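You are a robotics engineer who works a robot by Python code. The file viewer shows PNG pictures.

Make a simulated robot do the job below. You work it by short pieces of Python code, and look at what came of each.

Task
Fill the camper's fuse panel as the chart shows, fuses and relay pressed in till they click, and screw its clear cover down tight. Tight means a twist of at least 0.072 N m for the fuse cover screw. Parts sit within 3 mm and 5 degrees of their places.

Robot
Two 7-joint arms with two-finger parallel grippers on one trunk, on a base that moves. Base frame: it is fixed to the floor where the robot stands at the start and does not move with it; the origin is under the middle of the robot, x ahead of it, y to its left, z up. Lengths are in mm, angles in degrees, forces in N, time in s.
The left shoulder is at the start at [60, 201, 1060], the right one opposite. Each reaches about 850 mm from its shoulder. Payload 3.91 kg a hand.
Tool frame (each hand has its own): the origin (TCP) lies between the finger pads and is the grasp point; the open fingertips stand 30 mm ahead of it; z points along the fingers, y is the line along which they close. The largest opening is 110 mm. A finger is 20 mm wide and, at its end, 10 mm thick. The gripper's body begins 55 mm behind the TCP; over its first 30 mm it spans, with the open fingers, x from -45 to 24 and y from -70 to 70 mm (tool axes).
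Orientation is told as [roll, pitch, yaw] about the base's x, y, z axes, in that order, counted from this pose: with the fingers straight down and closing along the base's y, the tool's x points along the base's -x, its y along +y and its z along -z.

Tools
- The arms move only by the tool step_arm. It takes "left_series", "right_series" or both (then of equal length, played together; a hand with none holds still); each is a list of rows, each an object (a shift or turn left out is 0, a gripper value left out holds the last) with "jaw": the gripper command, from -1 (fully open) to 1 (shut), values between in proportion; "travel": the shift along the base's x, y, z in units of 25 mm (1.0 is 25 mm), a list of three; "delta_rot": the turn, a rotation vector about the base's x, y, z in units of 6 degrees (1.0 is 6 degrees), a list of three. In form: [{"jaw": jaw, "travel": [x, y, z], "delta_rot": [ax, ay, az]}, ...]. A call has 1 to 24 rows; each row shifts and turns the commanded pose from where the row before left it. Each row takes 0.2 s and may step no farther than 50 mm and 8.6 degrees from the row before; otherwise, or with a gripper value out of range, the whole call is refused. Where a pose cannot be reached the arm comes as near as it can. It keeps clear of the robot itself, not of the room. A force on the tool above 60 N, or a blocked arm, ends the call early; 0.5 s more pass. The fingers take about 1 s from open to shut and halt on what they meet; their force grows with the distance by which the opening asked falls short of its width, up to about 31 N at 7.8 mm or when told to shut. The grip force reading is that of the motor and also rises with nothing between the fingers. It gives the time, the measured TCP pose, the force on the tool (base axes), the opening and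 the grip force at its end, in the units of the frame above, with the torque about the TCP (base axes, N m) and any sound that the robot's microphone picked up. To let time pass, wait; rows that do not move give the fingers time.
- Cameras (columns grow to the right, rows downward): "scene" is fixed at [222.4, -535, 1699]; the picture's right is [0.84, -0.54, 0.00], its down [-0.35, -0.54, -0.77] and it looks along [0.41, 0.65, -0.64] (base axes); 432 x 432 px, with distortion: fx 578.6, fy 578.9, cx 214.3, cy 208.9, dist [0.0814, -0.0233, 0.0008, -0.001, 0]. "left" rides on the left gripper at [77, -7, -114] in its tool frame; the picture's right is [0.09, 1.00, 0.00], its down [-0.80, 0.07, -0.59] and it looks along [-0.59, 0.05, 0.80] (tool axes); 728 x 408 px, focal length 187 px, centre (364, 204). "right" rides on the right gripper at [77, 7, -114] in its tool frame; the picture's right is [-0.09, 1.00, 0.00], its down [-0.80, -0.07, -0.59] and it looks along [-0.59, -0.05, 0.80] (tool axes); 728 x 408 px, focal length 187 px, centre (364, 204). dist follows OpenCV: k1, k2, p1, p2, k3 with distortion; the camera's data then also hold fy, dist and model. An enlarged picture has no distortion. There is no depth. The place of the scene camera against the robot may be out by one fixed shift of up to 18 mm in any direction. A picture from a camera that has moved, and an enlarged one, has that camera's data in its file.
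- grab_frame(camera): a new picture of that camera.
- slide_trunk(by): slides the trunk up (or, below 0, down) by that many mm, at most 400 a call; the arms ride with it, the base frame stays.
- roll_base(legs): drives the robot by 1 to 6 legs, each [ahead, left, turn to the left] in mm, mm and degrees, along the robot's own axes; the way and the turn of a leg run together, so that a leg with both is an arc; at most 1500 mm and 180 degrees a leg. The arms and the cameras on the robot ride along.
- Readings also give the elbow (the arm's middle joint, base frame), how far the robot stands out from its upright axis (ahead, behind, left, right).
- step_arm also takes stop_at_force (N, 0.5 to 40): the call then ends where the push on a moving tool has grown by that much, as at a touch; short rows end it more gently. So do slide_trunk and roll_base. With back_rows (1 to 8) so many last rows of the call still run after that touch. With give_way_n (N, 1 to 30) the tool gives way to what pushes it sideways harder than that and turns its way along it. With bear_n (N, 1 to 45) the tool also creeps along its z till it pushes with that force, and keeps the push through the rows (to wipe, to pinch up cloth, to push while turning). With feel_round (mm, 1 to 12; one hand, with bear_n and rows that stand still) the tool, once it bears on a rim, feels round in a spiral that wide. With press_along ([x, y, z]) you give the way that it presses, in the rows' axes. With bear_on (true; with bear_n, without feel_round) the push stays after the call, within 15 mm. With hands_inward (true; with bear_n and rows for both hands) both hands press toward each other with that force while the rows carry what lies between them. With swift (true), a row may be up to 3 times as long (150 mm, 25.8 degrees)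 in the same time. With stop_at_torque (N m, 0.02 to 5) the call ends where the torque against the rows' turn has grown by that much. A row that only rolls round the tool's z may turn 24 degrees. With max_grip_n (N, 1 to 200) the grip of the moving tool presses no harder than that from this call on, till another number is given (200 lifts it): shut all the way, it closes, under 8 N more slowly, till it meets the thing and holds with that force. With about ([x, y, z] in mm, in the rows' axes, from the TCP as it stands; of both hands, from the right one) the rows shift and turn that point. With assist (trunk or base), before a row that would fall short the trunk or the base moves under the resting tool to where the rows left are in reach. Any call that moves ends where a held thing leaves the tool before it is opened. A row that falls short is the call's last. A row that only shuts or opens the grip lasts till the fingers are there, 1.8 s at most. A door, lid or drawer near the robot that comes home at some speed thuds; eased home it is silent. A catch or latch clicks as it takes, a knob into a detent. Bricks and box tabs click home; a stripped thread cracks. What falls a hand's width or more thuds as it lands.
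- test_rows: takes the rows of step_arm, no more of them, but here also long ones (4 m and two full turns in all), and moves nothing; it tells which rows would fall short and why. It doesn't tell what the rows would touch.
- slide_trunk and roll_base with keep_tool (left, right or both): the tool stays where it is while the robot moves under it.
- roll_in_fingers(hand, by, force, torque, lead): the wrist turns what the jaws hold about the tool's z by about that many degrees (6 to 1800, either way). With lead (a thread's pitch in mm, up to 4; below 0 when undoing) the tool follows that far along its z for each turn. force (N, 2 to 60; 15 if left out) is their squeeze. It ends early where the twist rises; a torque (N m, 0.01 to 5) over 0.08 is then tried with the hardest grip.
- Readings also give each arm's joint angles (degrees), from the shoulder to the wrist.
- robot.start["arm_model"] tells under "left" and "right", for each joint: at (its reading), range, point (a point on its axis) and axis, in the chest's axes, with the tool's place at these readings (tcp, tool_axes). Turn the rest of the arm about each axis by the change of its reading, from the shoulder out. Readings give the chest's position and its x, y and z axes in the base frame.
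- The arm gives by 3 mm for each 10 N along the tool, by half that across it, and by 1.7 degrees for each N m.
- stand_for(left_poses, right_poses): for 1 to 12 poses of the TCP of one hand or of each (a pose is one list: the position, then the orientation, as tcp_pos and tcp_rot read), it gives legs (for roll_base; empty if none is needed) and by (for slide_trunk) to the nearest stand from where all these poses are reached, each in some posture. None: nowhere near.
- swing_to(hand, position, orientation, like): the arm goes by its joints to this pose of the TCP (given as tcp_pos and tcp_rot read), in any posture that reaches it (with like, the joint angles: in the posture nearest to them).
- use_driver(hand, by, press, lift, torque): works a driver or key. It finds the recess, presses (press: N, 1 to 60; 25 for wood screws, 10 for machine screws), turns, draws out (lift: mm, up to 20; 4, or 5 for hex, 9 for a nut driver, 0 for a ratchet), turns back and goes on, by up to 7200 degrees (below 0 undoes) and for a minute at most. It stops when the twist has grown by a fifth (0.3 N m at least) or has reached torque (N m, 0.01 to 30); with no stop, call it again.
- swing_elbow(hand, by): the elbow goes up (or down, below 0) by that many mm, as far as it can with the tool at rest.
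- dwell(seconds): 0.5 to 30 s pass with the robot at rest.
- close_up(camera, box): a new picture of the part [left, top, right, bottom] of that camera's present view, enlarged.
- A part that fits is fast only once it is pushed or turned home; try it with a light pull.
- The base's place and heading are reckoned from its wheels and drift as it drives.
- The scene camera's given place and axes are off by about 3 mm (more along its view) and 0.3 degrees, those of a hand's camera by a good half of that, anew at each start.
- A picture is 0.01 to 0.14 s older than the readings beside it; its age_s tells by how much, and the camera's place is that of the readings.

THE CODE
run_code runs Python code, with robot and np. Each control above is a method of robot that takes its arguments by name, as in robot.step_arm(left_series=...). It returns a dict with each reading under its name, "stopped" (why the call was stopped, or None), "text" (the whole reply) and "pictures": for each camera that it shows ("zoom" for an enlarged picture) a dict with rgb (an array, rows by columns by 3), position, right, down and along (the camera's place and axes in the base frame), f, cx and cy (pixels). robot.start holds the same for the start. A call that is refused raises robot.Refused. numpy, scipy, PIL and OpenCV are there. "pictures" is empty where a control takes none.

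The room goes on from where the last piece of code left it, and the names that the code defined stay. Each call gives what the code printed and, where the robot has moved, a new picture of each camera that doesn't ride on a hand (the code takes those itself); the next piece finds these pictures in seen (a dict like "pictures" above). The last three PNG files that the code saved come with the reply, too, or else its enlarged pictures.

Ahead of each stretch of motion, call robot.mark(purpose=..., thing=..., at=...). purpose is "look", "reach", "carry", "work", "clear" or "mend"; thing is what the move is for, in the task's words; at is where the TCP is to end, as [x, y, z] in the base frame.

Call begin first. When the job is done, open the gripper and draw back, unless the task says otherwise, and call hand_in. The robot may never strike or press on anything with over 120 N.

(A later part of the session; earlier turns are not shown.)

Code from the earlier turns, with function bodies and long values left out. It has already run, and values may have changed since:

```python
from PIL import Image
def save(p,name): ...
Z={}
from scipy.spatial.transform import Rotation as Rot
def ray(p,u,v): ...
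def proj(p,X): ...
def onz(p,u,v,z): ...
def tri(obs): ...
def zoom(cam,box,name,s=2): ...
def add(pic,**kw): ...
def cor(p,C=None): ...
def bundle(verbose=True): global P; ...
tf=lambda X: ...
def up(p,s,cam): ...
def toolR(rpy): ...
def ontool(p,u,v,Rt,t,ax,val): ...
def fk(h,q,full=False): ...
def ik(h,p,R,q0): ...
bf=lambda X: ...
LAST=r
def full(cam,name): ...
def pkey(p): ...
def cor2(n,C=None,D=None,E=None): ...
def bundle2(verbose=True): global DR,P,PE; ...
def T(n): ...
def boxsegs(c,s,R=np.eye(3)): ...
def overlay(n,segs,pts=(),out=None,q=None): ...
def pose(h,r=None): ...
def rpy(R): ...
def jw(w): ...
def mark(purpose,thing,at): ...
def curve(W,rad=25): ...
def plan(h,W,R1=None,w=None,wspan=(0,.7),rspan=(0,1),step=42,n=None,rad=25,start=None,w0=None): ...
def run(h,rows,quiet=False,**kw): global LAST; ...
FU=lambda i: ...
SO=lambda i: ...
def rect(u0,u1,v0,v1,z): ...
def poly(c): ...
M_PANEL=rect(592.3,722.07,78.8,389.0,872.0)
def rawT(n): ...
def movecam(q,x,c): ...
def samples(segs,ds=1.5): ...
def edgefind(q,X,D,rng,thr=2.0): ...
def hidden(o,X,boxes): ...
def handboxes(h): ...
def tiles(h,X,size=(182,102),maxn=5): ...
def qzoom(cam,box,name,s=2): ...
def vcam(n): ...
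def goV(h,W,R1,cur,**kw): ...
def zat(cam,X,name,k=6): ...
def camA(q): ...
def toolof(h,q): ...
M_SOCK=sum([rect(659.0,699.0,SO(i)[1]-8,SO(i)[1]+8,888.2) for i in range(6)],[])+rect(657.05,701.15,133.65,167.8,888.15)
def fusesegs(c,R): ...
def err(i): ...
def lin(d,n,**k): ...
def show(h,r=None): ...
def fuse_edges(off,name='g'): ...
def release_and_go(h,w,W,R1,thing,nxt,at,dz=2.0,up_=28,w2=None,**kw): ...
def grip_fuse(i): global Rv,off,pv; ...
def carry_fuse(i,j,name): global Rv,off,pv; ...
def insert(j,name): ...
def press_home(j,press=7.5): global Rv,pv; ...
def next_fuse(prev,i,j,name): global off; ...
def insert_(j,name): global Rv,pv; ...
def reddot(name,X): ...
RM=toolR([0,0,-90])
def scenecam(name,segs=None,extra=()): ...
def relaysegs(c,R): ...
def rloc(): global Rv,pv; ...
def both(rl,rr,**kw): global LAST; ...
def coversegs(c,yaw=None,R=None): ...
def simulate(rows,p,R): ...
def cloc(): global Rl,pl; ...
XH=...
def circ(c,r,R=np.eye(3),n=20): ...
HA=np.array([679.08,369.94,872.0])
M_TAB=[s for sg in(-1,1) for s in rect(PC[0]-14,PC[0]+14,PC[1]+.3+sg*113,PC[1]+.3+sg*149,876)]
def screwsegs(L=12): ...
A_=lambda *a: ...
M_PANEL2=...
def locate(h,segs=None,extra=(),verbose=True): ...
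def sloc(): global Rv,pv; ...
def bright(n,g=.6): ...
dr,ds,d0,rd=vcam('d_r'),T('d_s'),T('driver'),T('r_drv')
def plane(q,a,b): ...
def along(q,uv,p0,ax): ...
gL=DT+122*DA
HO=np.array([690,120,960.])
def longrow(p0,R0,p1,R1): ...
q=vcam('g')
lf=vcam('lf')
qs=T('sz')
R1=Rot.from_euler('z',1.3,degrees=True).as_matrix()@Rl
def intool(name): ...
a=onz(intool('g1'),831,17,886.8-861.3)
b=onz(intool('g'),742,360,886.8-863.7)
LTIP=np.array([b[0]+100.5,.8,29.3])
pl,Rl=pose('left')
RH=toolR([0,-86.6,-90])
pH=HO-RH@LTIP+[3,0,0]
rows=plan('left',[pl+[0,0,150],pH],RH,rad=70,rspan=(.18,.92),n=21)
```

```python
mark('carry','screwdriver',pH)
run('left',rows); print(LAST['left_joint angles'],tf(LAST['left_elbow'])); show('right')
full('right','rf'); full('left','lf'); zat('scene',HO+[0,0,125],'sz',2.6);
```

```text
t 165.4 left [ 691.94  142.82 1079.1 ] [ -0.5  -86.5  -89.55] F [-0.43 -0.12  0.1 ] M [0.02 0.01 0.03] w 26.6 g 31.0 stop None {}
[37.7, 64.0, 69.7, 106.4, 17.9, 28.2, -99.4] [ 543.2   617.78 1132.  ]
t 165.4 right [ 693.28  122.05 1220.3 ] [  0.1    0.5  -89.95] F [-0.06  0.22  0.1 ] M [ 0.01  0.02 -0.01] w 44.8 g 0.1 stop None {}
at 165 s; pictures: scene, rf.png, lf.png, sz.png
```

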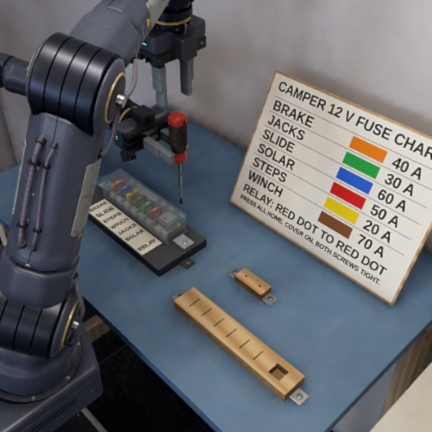

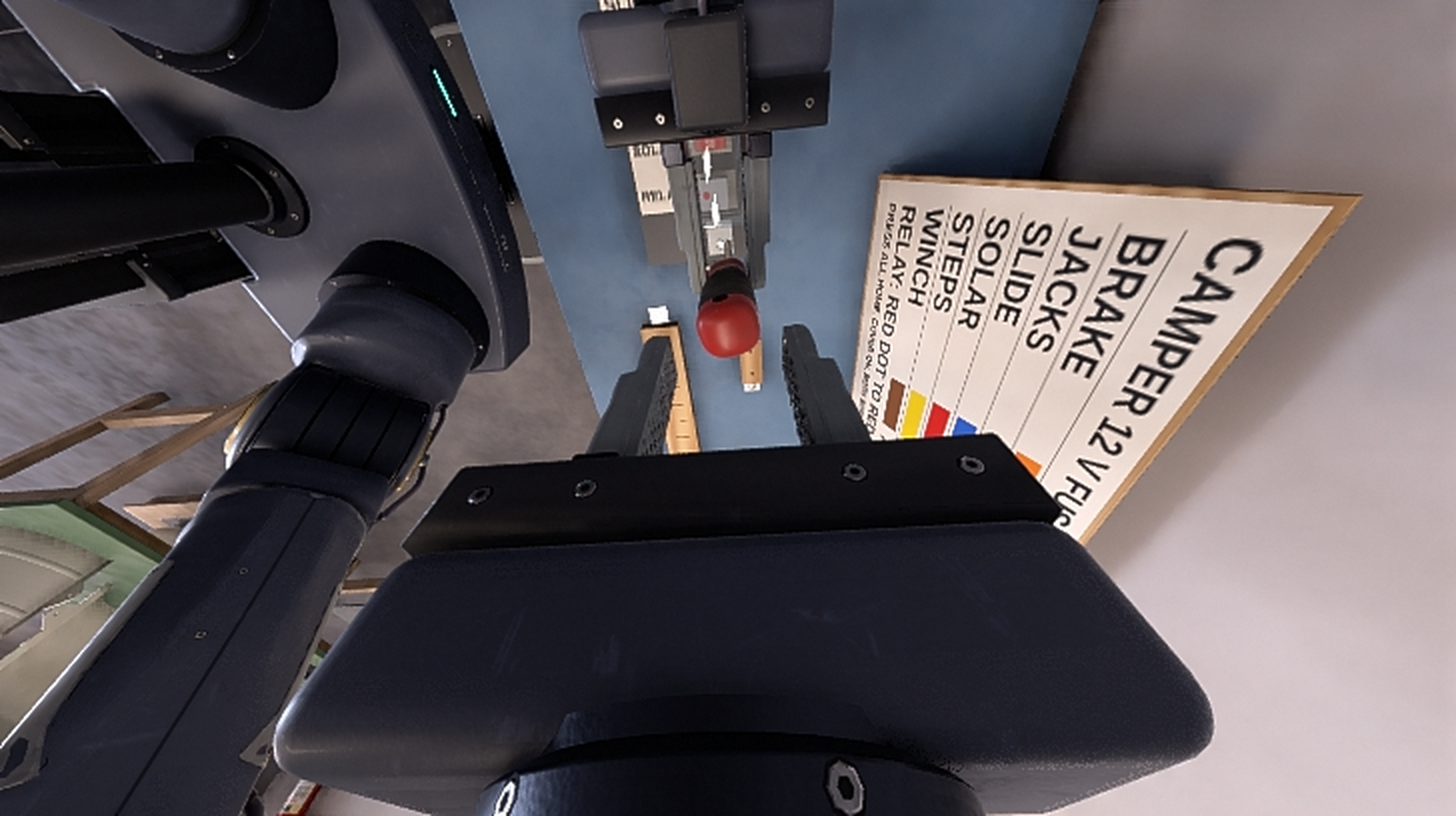

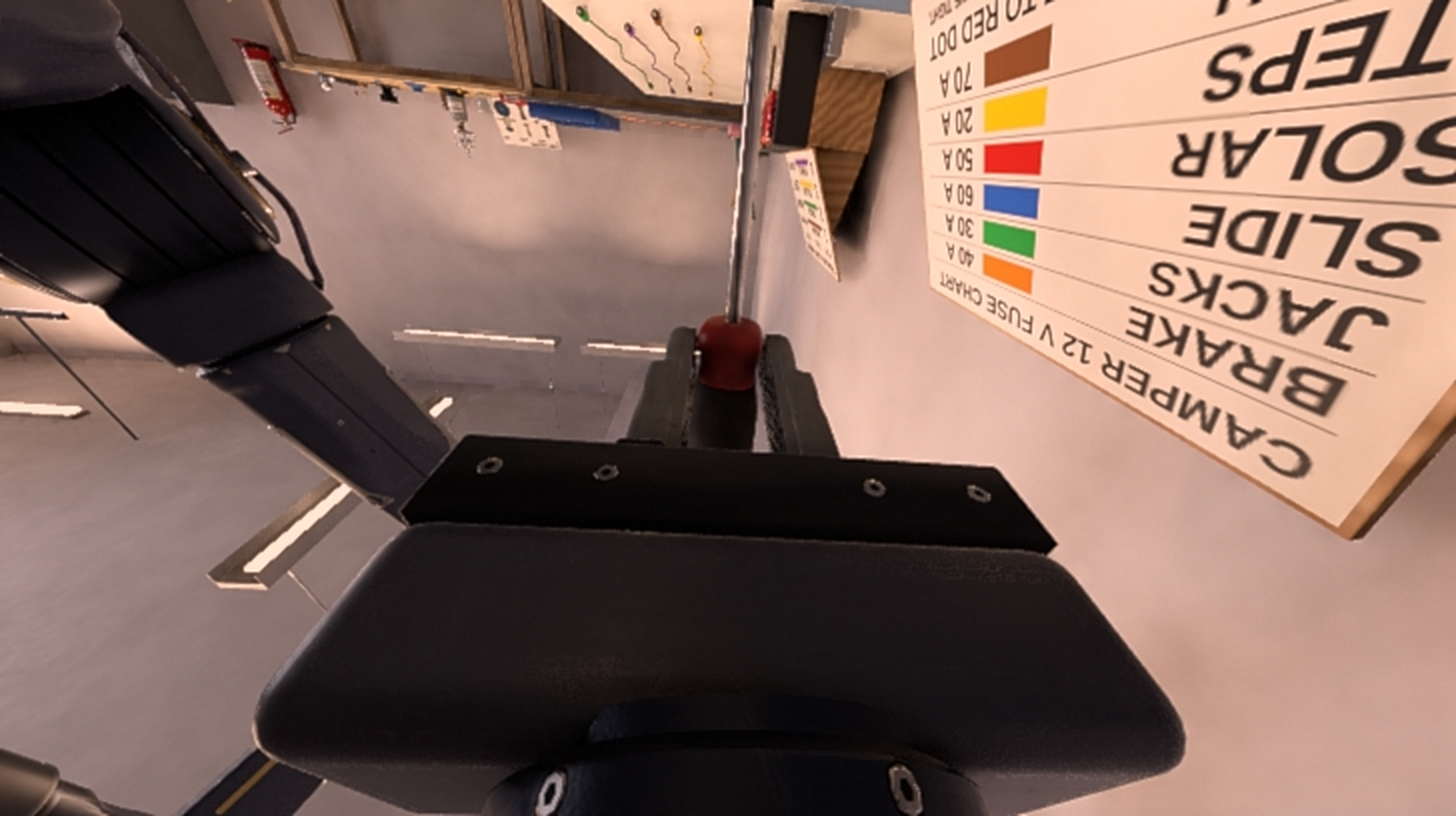

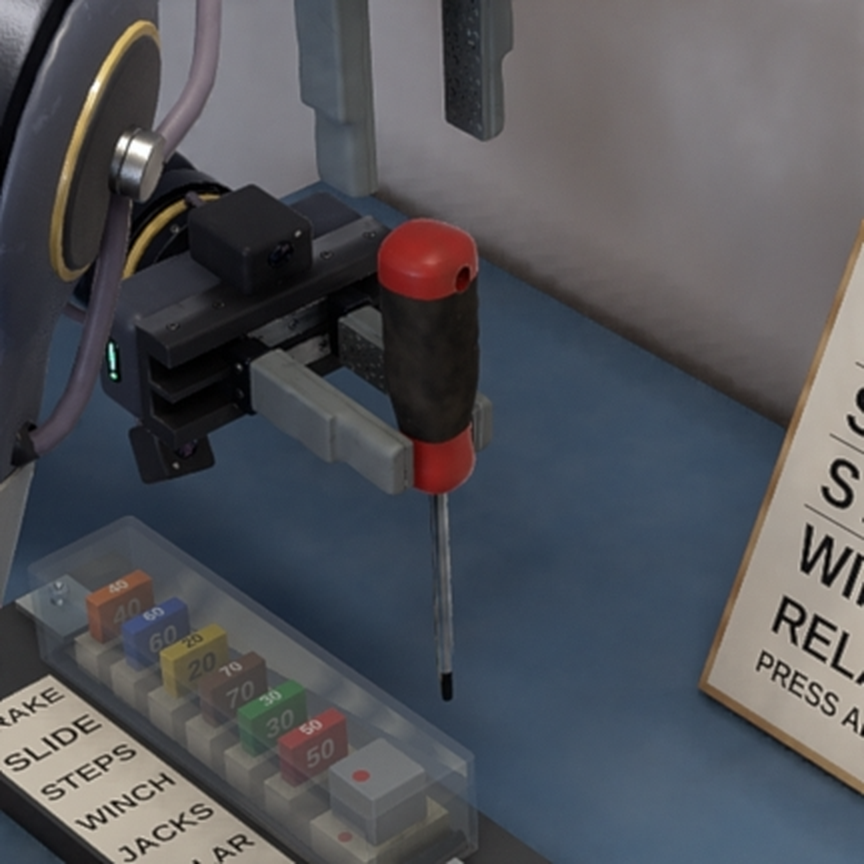

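```python
pv,Rv=locate('right',extra=[(A_(690,120,1110),A_(45,45,130),np.eye(3)),(A_(690,300,1080),A_(120,200,120),np.eye(3))])
qzoom('right',[294,108,434,186],'g'); bright('g',.7); save(Z['g'],'g.png')
zat('scene',HO+[0,0,55],'sa',5.5); zat('scene',HO+[0,0,195],'sb',4.2); bright('sb',.7); save(Z['sb'],'sb.png')
```

```text
vis right d [-0.72  2.    0.09 -0.2   0.16 -0.02] -> [ 689.98  121.04 1221.14] [  0.03   0.09 -89.67] n 355 / 365 med 0.29
at 165 s; pictures: g.png, sa.png, sb.png
```

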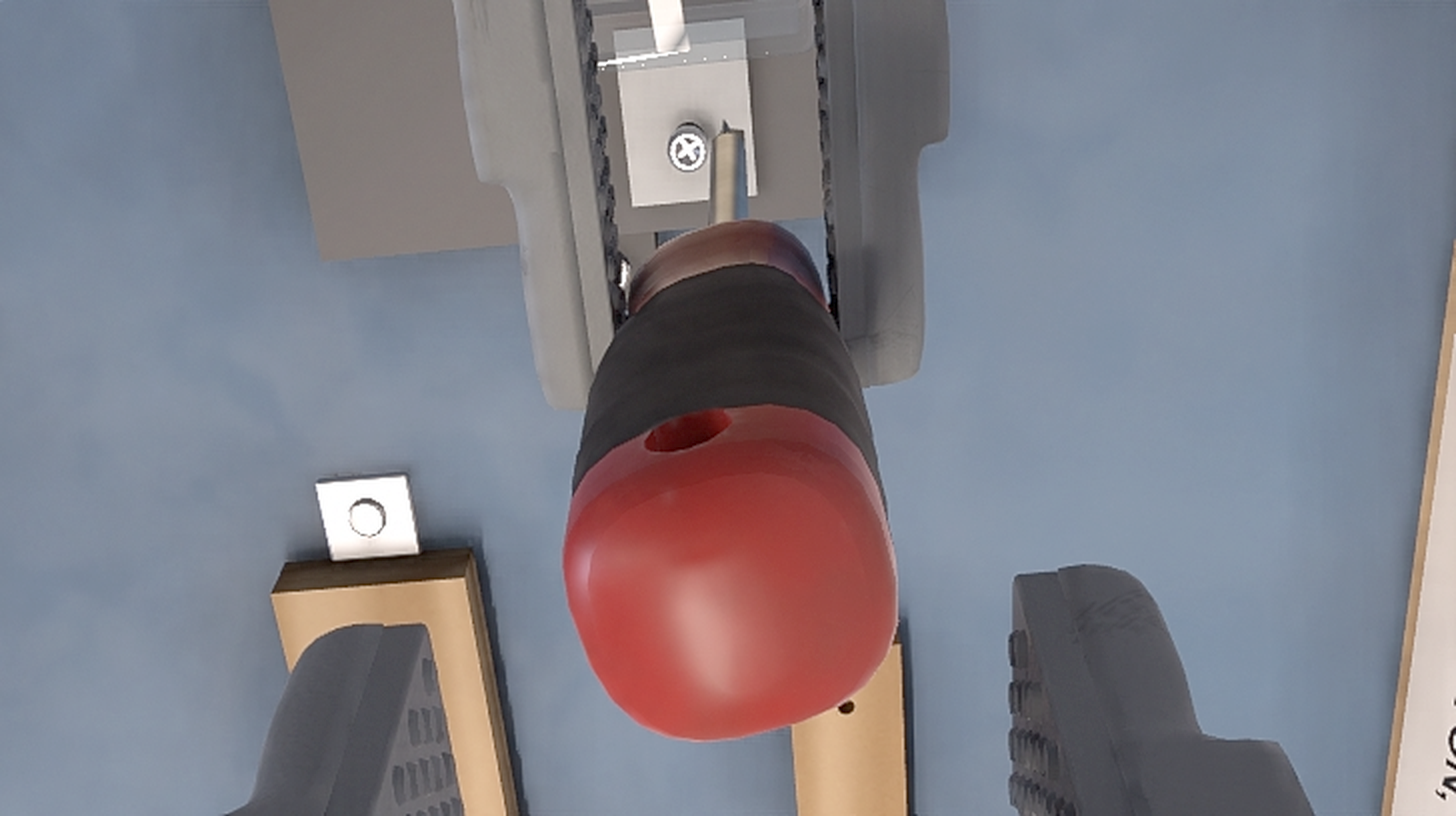

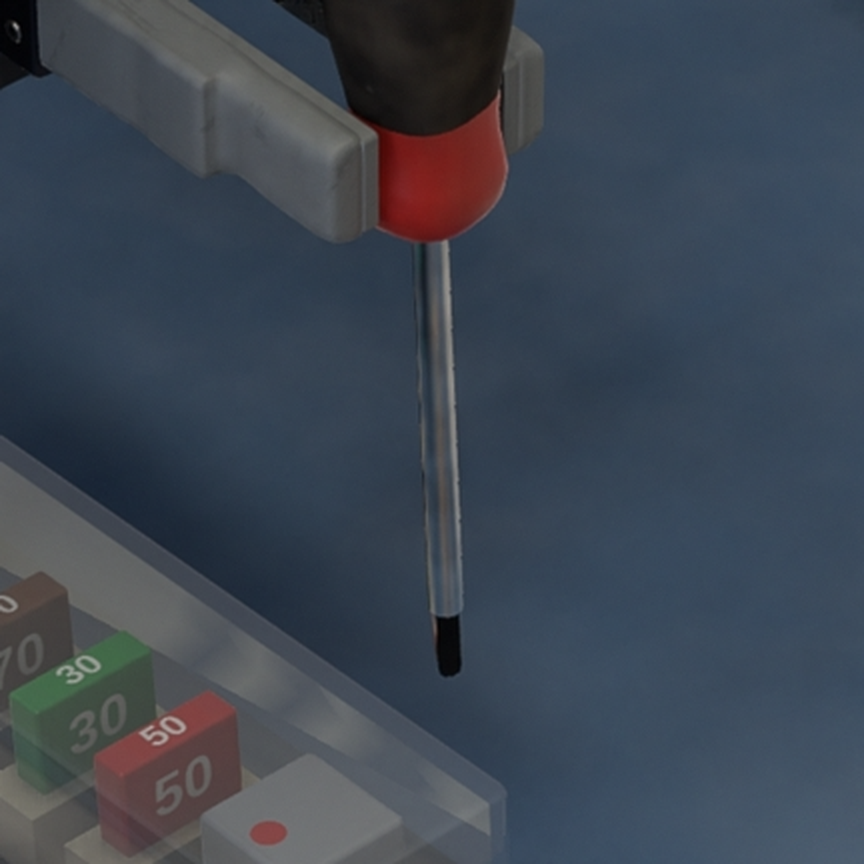

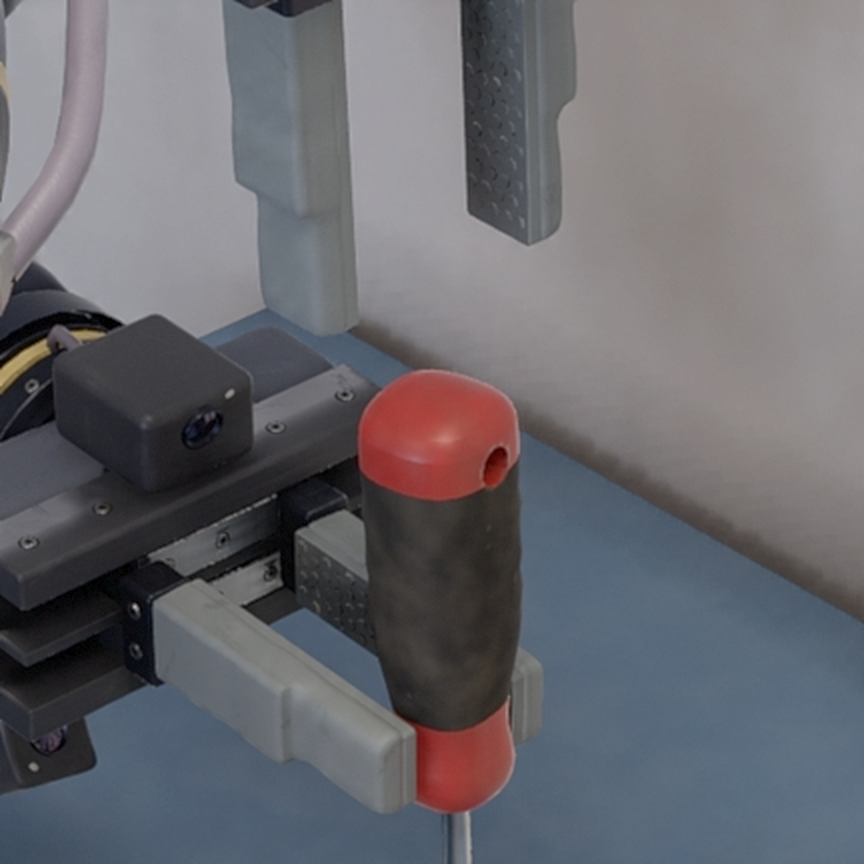

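```python
q=vcam('g'); sa=scenecam('sa'); sb=T('sb')
print('finger',ontool(q,1015,574,Rv,pv,2,30),ontool(q,428,624,Rv,pv,2,30))
fy=ontool(q,1015,574,Rv,pv,2,30)[1]
print('finger by scene',ontool(sb,529,245,Rv,pv,1,fy),ontool(sb,469,212,Rv,pv,1,fy),ontool(sb,461,5,Rv,pv,1,fy),ontool(sb,524,5,Rv,pv,1,fy))
def planefit(obs):
    D=np.array([ray(q_,u,v)[1] for q_,u,v in obs]); n=np.linalg.svd(D)[2][-1]; print('res',D@n*1000); return obs[0][0]['position'],n
o1,n1=planefit([(q,730.5,135),(q,728,215),(q,728,310),(q,730,575)])
o2,n2=planefit([(sa,431,243),(sa,439.5,430),(sa,447,612),(sb,439.5,435),(sb,445,570)])
def axis_at(z): return np.linalg.solve(np.array([n1,n2,[0,0,1]]),[n1@o1,n2@o2,z])
for z in(960,1060,1150): print(axis_at(z),Rv.T@(axis_at(z)-pv))
ax=axis_at(960)-axis_at(1150); ax/=np.linalg.norm(ax); p0=axis_at(960)
print(ax,'tip',along(sa,(449,676),p0,ax),'black',along(sa,(447,611),p0,ax),'butt',along(sb,(438,392),p0,ax),along(q,(731,600),p0,ax))
h1=onz(q,687,430,1152); h2=onz(sb,496,466,1152); print(h1,h2,np.degrees(np.arctan2(-(h1-h2)[0],(h1-h2)[1])))
pl,Rl=pose('left'); print('left says',pl+Rl@LTIP,pl+Rl@[-70,.4,17.9])
qzoom('left',[243,0,485,136],'g1'); qzoom('left',[243,100,485,236],'g2')
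Image.fromarray(np.hstack([Z[n]['rgb'][:,560:920] for n in('Lg1','g1','Lg','g2')])).save('x.png')
```

```text
scene shift -0.10776394293293379 0.6482089502244435 23
finger [12.1  24.29 30.  ] [ 12.03 -22.62  30.  ]
finger by scene [-7.31 24.29 28.53] [11.5  24.29 28.2 ] [ 11.36  24.29 -19.11] [ -8.13  24.29 -26.02]
res [ 0.74 -0.48 -0.54  0.29]
res [ 0.02  0.05 -0.04  0.03 -0.06]
[690.13 117.74 960.  ] [ -3.72  -0.01 261.14]
[ 690.17  117.36 1060.  ] [ -3.95   0.08 161.14]
[ 690.21  117.01 1150.  ] [-4.15  0.17 71.14]
[-0.  0. -1.] tip (np.float64(1.2), 0.2) black (np.float64(16.3), 0.0) butt (np.float64(206.0), 0.1) (np.float64(196.2), 0.2)
[ 687.48  132.93 1152.  ] [ 694.44  103.9  1152.  ] 13.487020481340263
left says [692.66 120.85 958.34] [ 692.36  120.68 1147.88]
at 165 s; pictures: x.png
```

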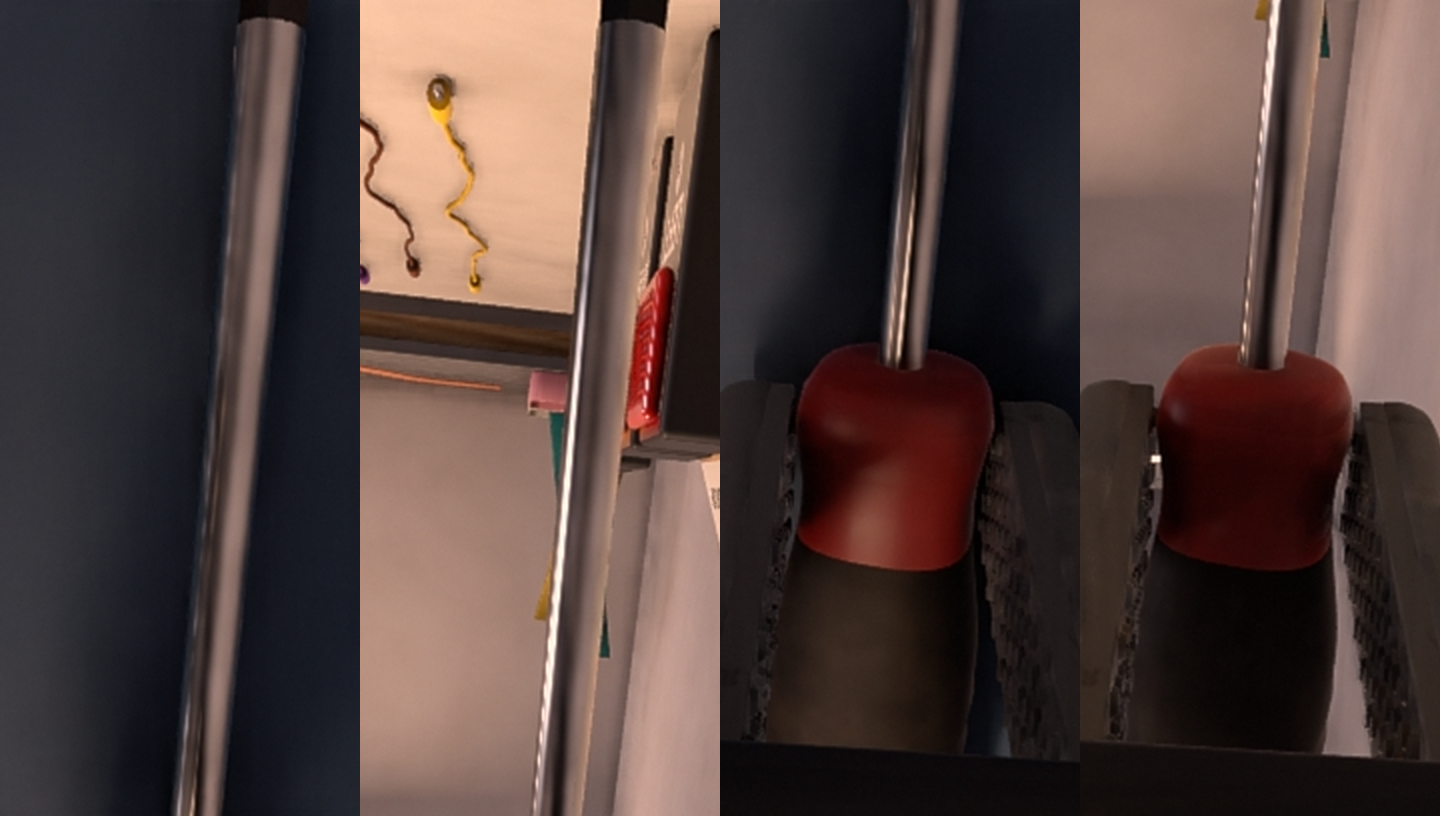

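```python
AXO=np.array([2.4,.8])
t=pv+Rv@[-6.4,-.7,90]
mark('reach','screwdriver',t)
run('right',plan('right',[pv+Rv@[-6.4,-.7,22],t],Rv,start=(pv,Rv),n=7,rad=8))
HEX=[(A_(690,120,1110),A_(45,45,130),np.eye(3)),(A_(690,300,1080),A_(120,200,120),np.eye(3))]
pv,Rv=locate('right',extra=HEX)
qzoom('right',[254,115,474,238],'g'); bright('g',.7); save(Z['g'],'g.png')
zat('scene',HO+[0,0,55],'sa',5.5); zat('scene',HO+[0,0,170],'sb',5.5); bright('sb',.7); save(Z['sb'],'sb.png')
```

```text
t 167.1 right [ 690.94  116.5  1132.1 ] [  0.1    0.5  -90.05] F [-0.61  0.02 -0.1 ] M [0.01 0.05 0.05] w 44.8 g 0.1 stop None {}
vis right d [-2.16  0.73 -0.56 -0.09  0.   -0.04] -> [ 687.45  114.53 1132.04] [  0.2    0.17 -89.67] n 121 / 122 med 0.2
at 167 s; pictures: scene, g.png, sa.png, sb.png
```

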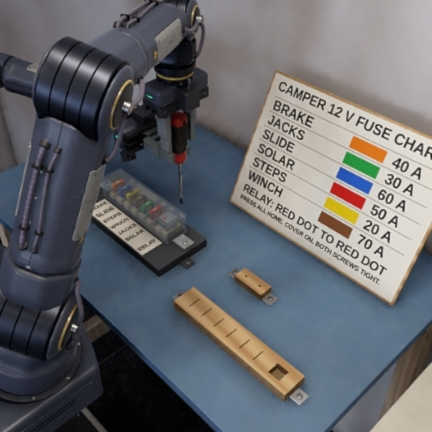

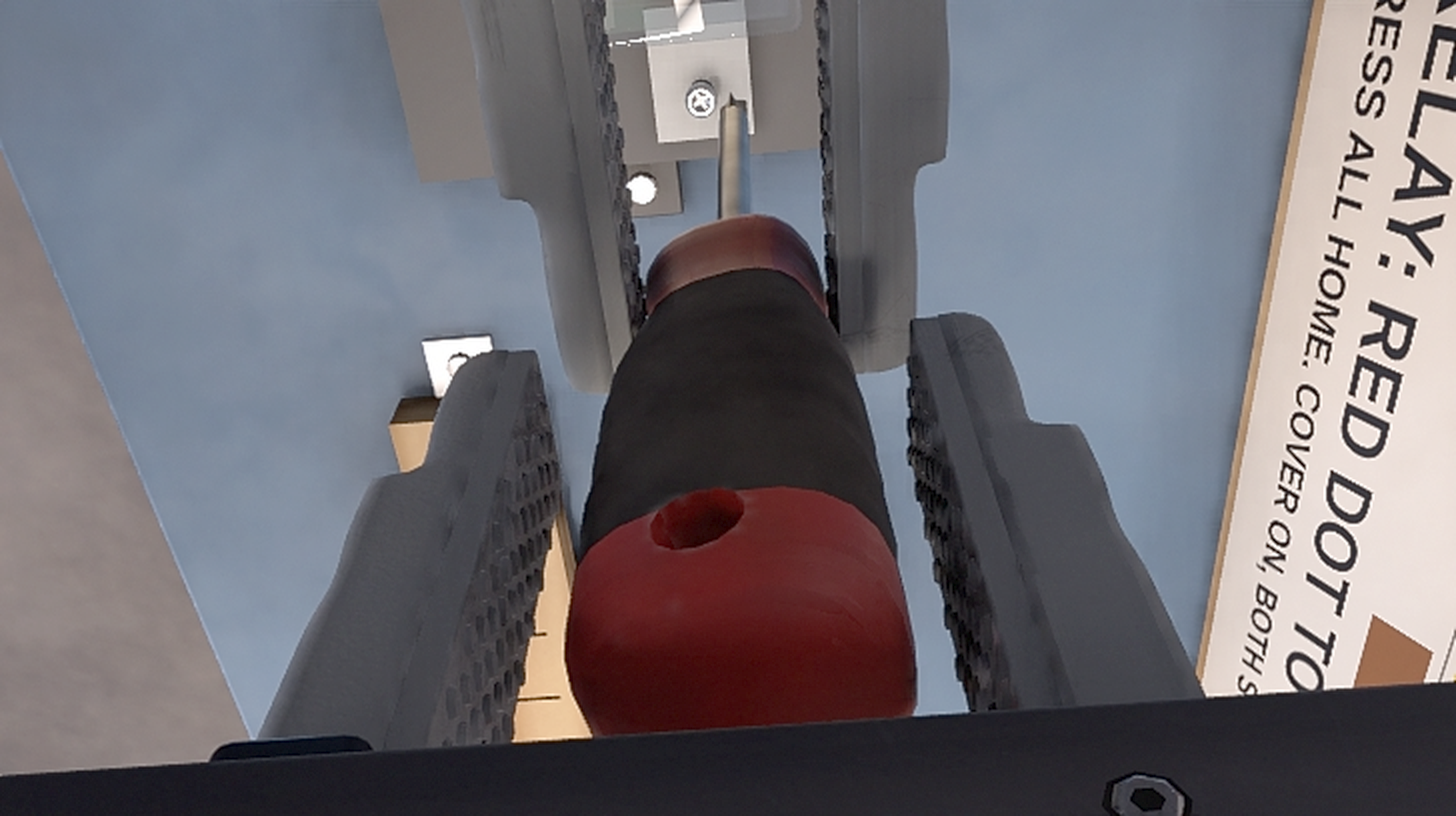

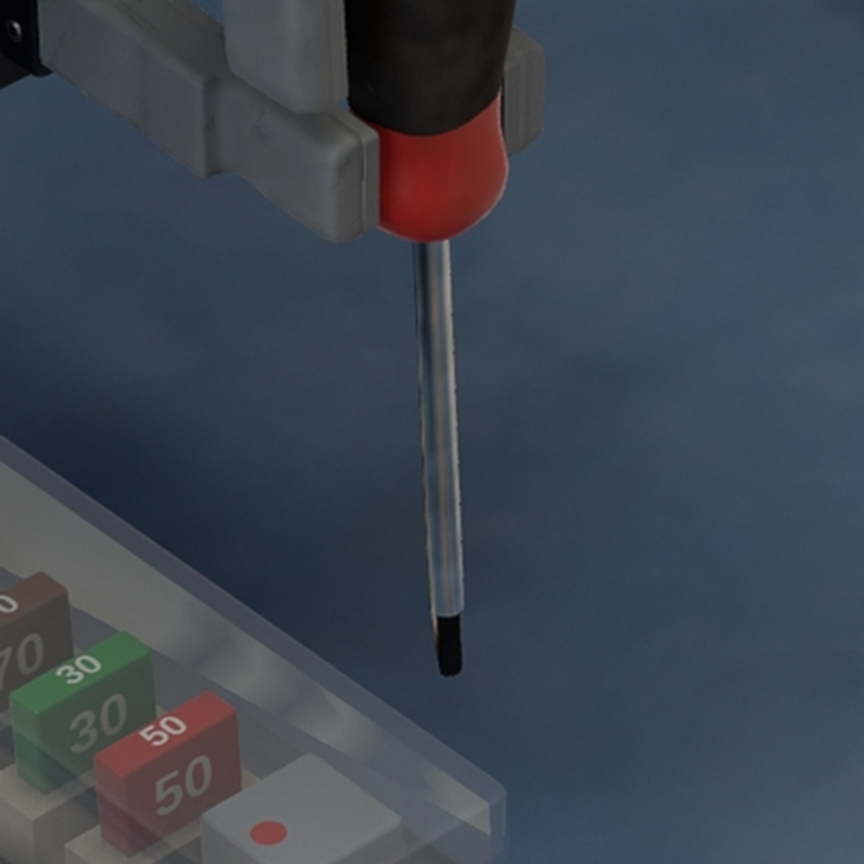

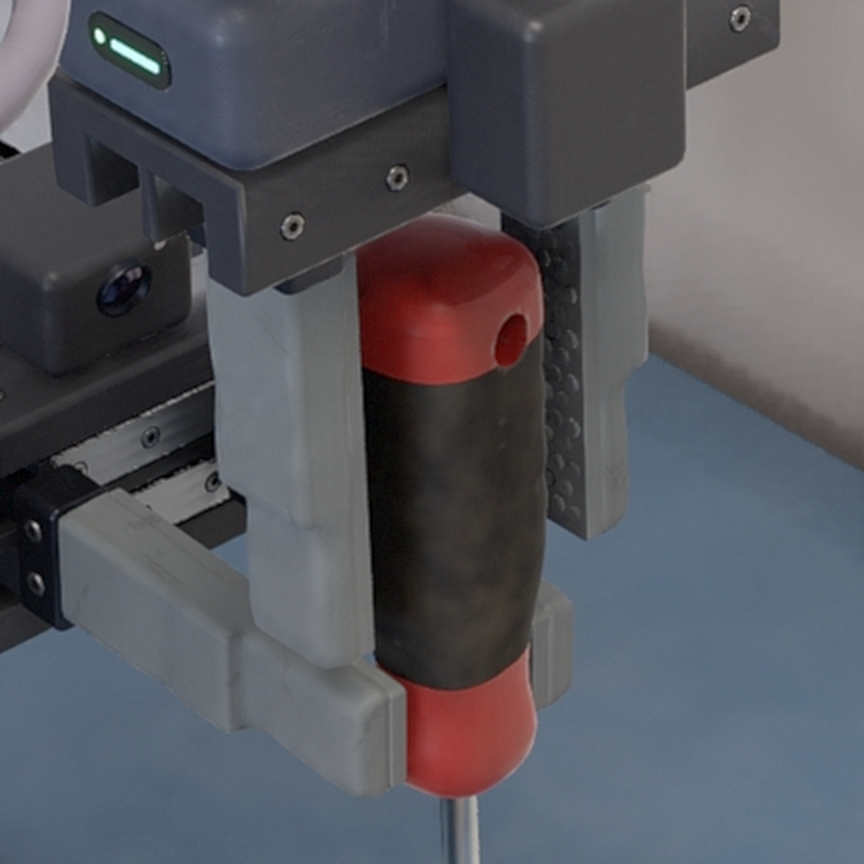

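```python
q=vcam('g'); sb=T('sb')
print('by model',[Rv.T@(axis_at(z)-pv) for z in(961,1150)])
print('by image',ontool(q,733.5,107,Rv,pv,2,155.7),ontool(q,735,205,Rv,pv,0,2.4),ontool(q,737,295,Rv,pv,0,2.4),ontool(q,741,660,Rv,pv,0,2.4))
print('finger by scene',ontool(sb,587,541,Rv,pv,1,24.3),ontool(sb,580,220,Rv,pv,1,24.3))
```

```text
by model [array([  2.68,   2.11, 171.06]), array([  2.52,   2.84, -17.94])]
by image [  5.4    1.91 155.7 ] [  2.4    1.8  104.57] [ 2.4   1.97 64.72] [  2.4    1.97 -22.16]
finger by scene [-7.69 24.3  27.62] [ -8.46  24.3  -33.74]
at 167 s; pictures: none, as the robot has not moved
```

```python
run('right',lin([1.0,.1,-1],1)+[{'jaw':1.0}]); show('left')
assert 28<LAST['right_grip_width']<36 and LAST['right_grasp_force']>28
HAND=dict(LAST)
mark('clear','screwdriver',[692,560,1085])
run('left',[{'jaw':jw(46)}]); show('right')
pv,Rv=locate('right',extra=HEX)
qzoom('right',[254,115,474,238],'g'); bright('g',.7); save(Z['g'],'g.png')
zat('scene',HO+[0,0,55],'sa',5.5); zat('scene',HO+[0,0,170],'sb',5.5); bright('sb',.7); save(Z['sb'],'sb.png')
```

```text
t 168.2 right [ 691.74  116.95 1129.8 ] [  0.2    0.3  -89.95] F [-0.43  0.39  0.1 ] M [0.08 0.09 0.  ] w 33.0 g 30.6 stop None {}
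t 168.2 left [ 692.21  142.66 1079.3 ] [  1.2  -86.6  -91.15] F [ 1.06 -0.31 -0.6 ] M [-0.04 -0.06  0.  ] w 26.6 g 30.7 stop None {}
t 169.0 left [ 692.21  142.66 1079.  ] [  0.3  -86.8  -90.35] F [-0.29  0.06  0.2 ] M [-0.01 -0.02  0.03] w 45.3 g 0.1 stop None {'left_mean force': [0.45, -0.23, -0.43], 'right_mean force': [-0.12, -0.12, -0.06]}
t 169.0 right [ 691.92  116.81 1129.7 ] [  0.3    0.1  -89.85] F [ 0.75  0.16 -0.9 ] M [-0.02  0.    0.01] w 33.0 g 31.6 stop None {'left_mean force': [0.45, -0.23, -0.43], 'right_mean force': [-0.12, -0.12, -0.06]}
vis right d [-2.68  0.05 -0.5  -0.08  0.03 -0.01] -> [ 689.52  114.45 1131.53] [  0.39  -0.16 -89.68] n 116 / 120 med 0.2
at 169 s; pictures: scene, g.png, sa.png, sb.png
```

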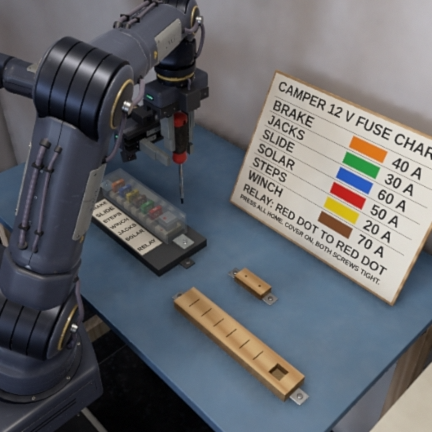

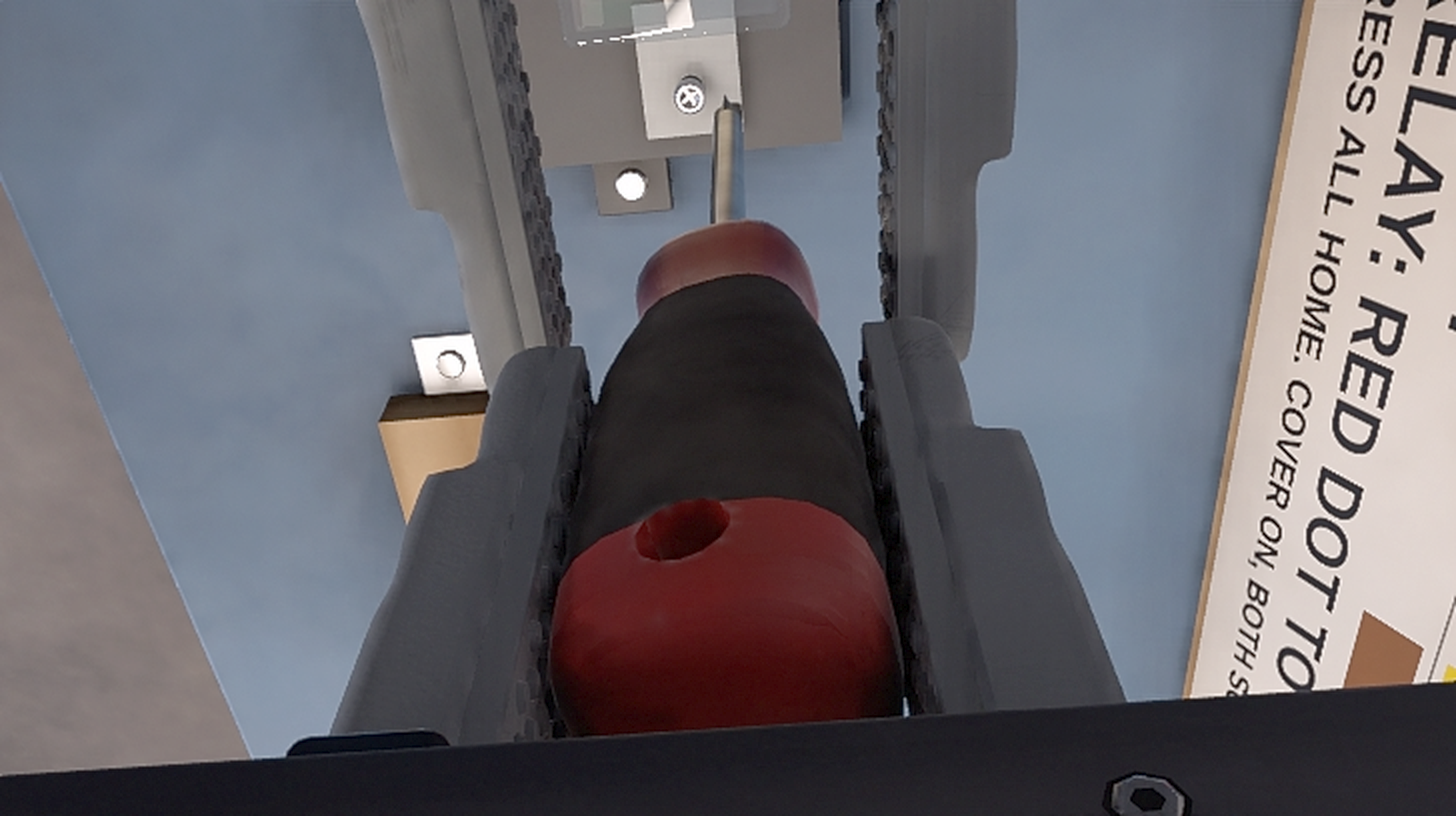

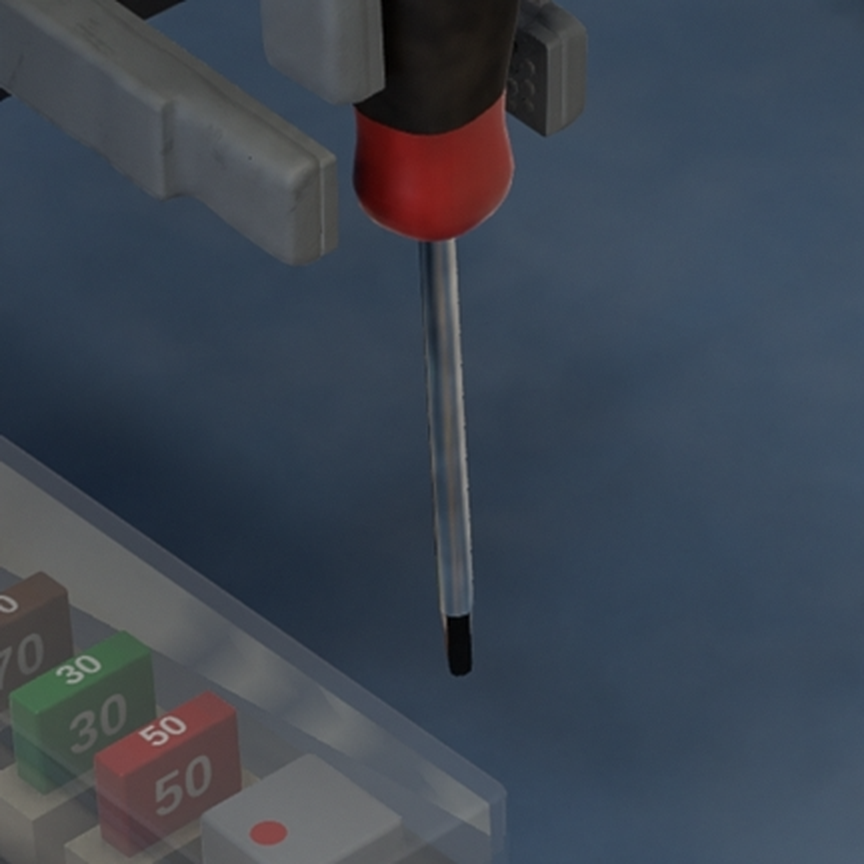

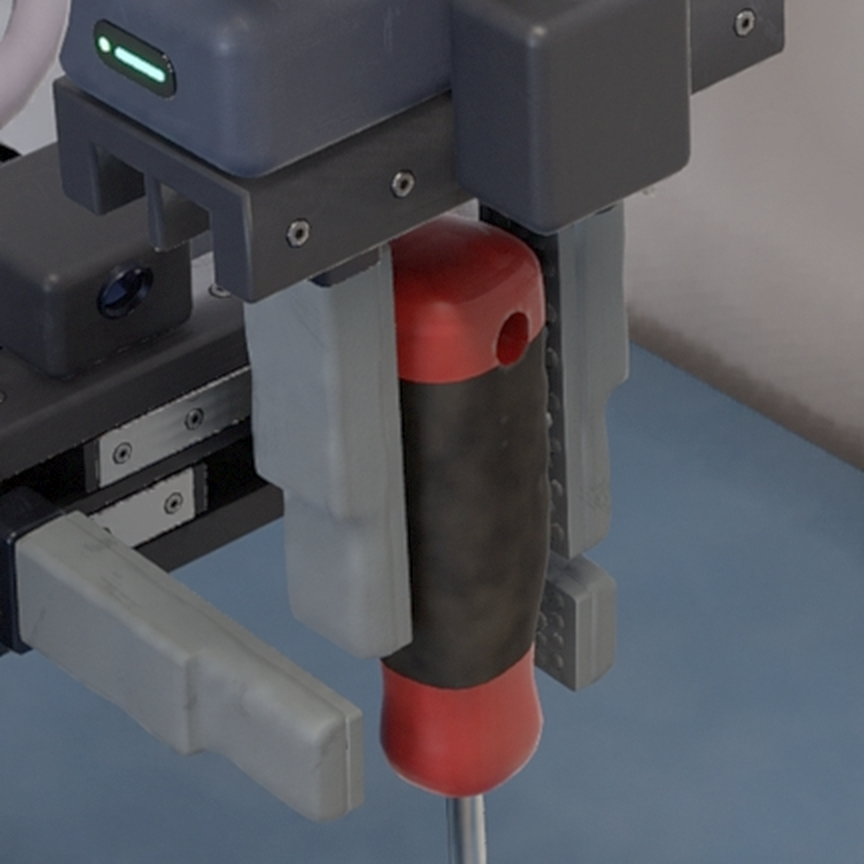

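```python
DTIP=np.array([2.6,.8,170.])
HEADB=np.array([679.06,97.63,884.3]); HEADA=np.array([679.08,369.94,884.3])
pl,Rl=pose('left'); PARK=np.array([692,560,1085.])
rl=plan('left',[PARK],n=15)
t=HEADB+[0,0,11]-RM@DTIP
rr=[{}]*5+plan('right',[t+[0,0,50],t],RM,start=(pv,Rv),n=8,rad=12)+[{}]*2
print(robot.test_rows(left_series=rl,right_series=rr)['text'])
mark('reach','fuse cover screw',t)
both(rl,rr)
def dloc():
    global pv,Rv
    p,R=pose('right')
    pv,Rv=locate('right',extra=[(p+R@[0,0,15],A_(38,38,112),R)]); return pv+Rv@DTIP
print(dloc()-HEADB)
TB=[334,110,394,144]
qzoom('right',TB,'g'); overlay('g',M_TAB+M_PANEL2,[pv+Rv@DTIP,HEADB],q=vcam('g'))
zat('scene',HEADB+[0,0,8],'sz',9); qs=scenecam('sz'); overlay('sz',[],[pv+Rv@DTIP,HEADB],q=qs)
```

```text
every row is in reach
t 173.0 left [ 693.35  558.88 1086.  ] [  0.1  -86.6  -89.85] F [ 0.02  0.1  -0.6 ] M [0.01 0.02 0.  ] w 45.3 g 0.1 stop None {}
t 173.0 right [ 681.81   95.89 1062.6 ] [ -0.1    0.4  -90.35] F [-0.16  0.75 -0.2 ] M [ 0.02 -0.    0.  ] w 33.0 g 31.2 stop None {}
vis right d [-2.56 -0.33 -0.04  0.   -0.22 -0.09] -> [ 676.43   93.98 1064.89] [  0.25   0.34 -90.19] n 1207 / 1209 med 0.25
[-1.06 -0.05 10.61]
scene shift 0.7234059775744299 1.1213794533488226 121
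at 173 s; pictures: scene, g.png, sz.png
```

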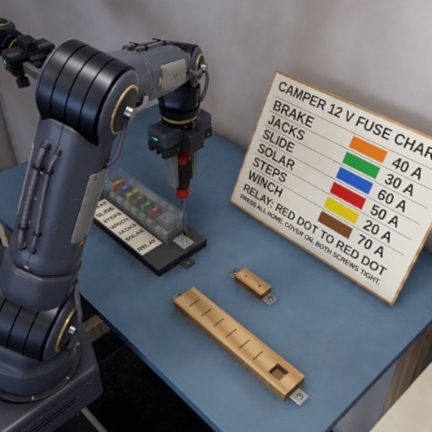

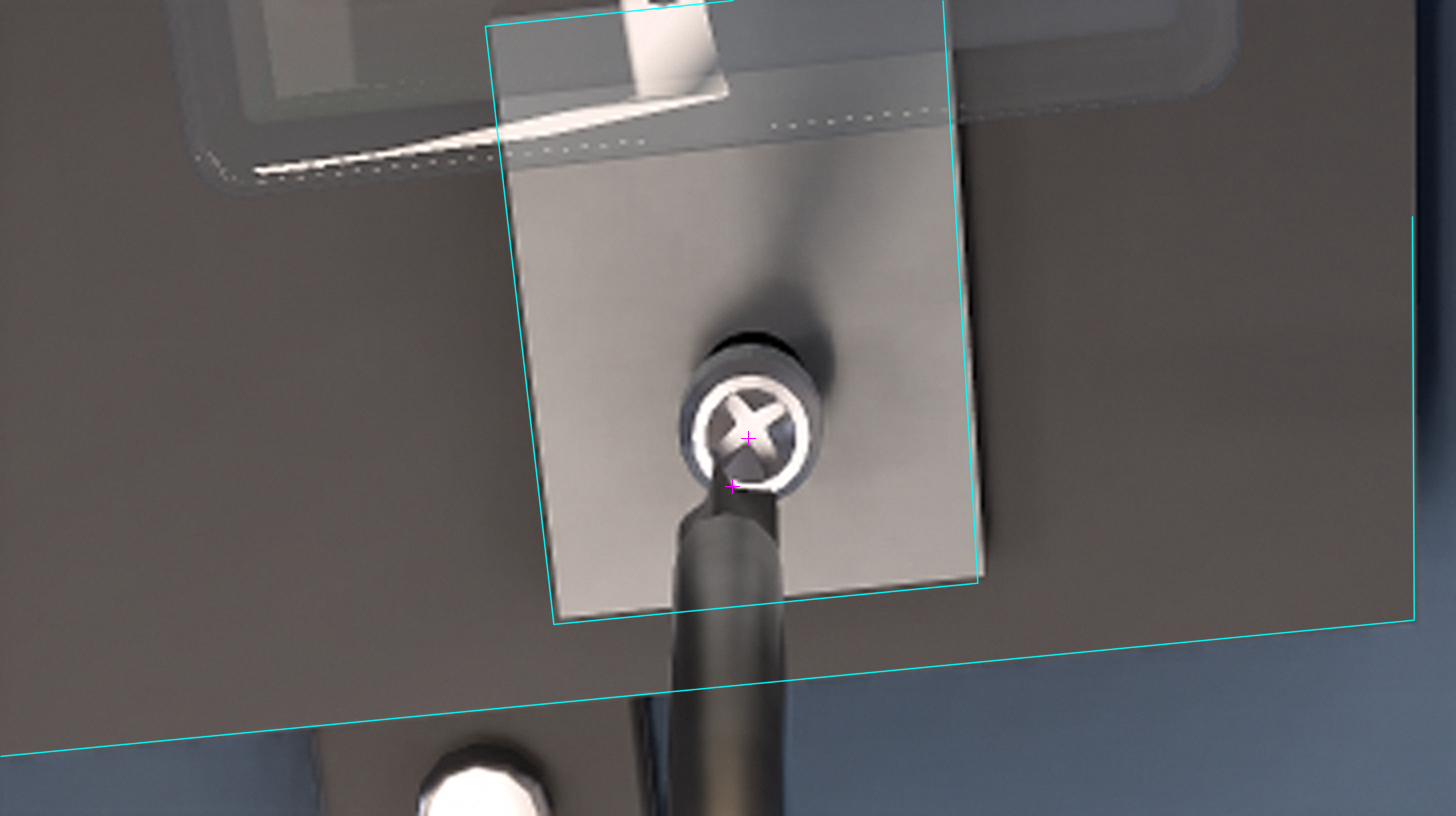

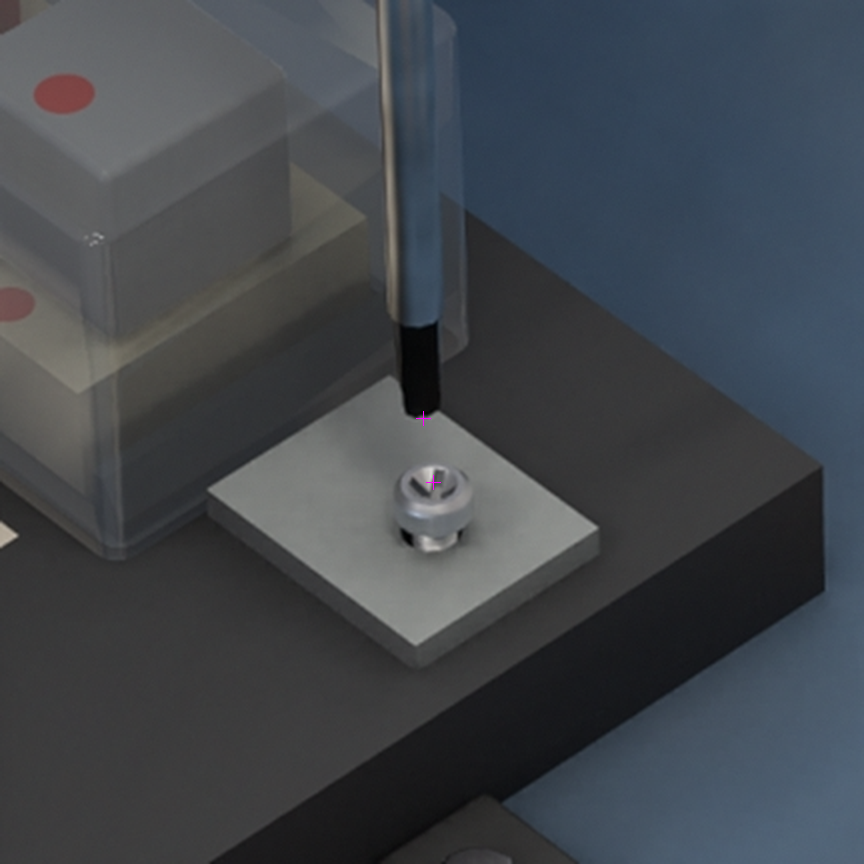

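```python
run('right',lin([1.2,0,-5.5],2)); e=dloc()-HEADB; print(e)
assert np.abs(e[:2]).max()<1.5 and 3<e[2]<8
mark('work','fuse cover screw',pv-[0,0,12])
LAST=robot.use_driver(hand='right',by=2600,press=10,lift=4,torque=0.12); print(LAST['text']); show('right')
zat('scene',HEADB+[0,0,8],'sz',9); qzoom('right',[304,100,424,168],'g'); save(Z['g'],'g.png')
```

```text
t 173.7 right [ 681.92   96.48 1059.3 ] [ -0.1    0.4  -90.35] F [ 0.2  -0.04 -0.7 ] M [0.02 0.01 0.  ] w 33.0 g 31.1 stop None {}
vis right d [-1.7  -0.89 -0.2   0.02 -0.24 -0.  ] -> [ 678.23   93.93 1059.52] [  0.26   0.36 -90.22] n 1155 / 1160 med 0.27
[ 0.76 -0.04  5.25]
t: 228.1
left_tcp_pos: [569.8, 684.4, 1086.2]
left_tcp_rot: [0.3, -86.6, -78.7]
left_wrist_force: [0.1, 0.0, -0.4]
left_moment: [-0.04, -0.02, -0.01]
left_grip_width: 45.3
left_grasp_force: 0.1
left_joint angles: [73.6, 57.5, 72.0, 69.2, 12.2, 98.4, -97.2]
left_elbow: [234.8, 775.0, 1137.0]
right_tcp_pos: [649.6, 227.9, 1053.0]
right_tcp_rot: [-0.3, 0.8, -96.9]
right_wrist_force: [0.5, 0.5, 0.0]
right_moment: [-0.01, 0.01, 0.01]
right_grip_width: 33.0
right_grasp_force: 31.0
right_joint angles: [-39.9, 25.2, -22.0, 95.9, -9.6, 67.2, 132.0]
right_elbow: [414.3, 57.0, 1376.4]
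trunk travel left (down, up): [-503.0, 87.0]
robot x, y, heading: [201.2, 235.3, 11.6]
stands out: [505.0, 287.0, 612.0, 297.0]
chest position: [203.8, 237.6, 1058.5]
chest axes: [[0.9799, 0.1993, -0.0017], [-0.1993, 0.9799, -0.0012], [0.0014, 0.0016, 1.0]]
turned: 775.0
t 228.1 right [ 681.75   95.6  1053.  ] [  -0.3     0.8  -108.25] F [0.59 0.39 0.  ] M [-0.01  0.01  0.01] w 33.0 g 31.0 stop None {'turned': 775.0}
at 228 s; pictures: scene, sz.png, g.png
```

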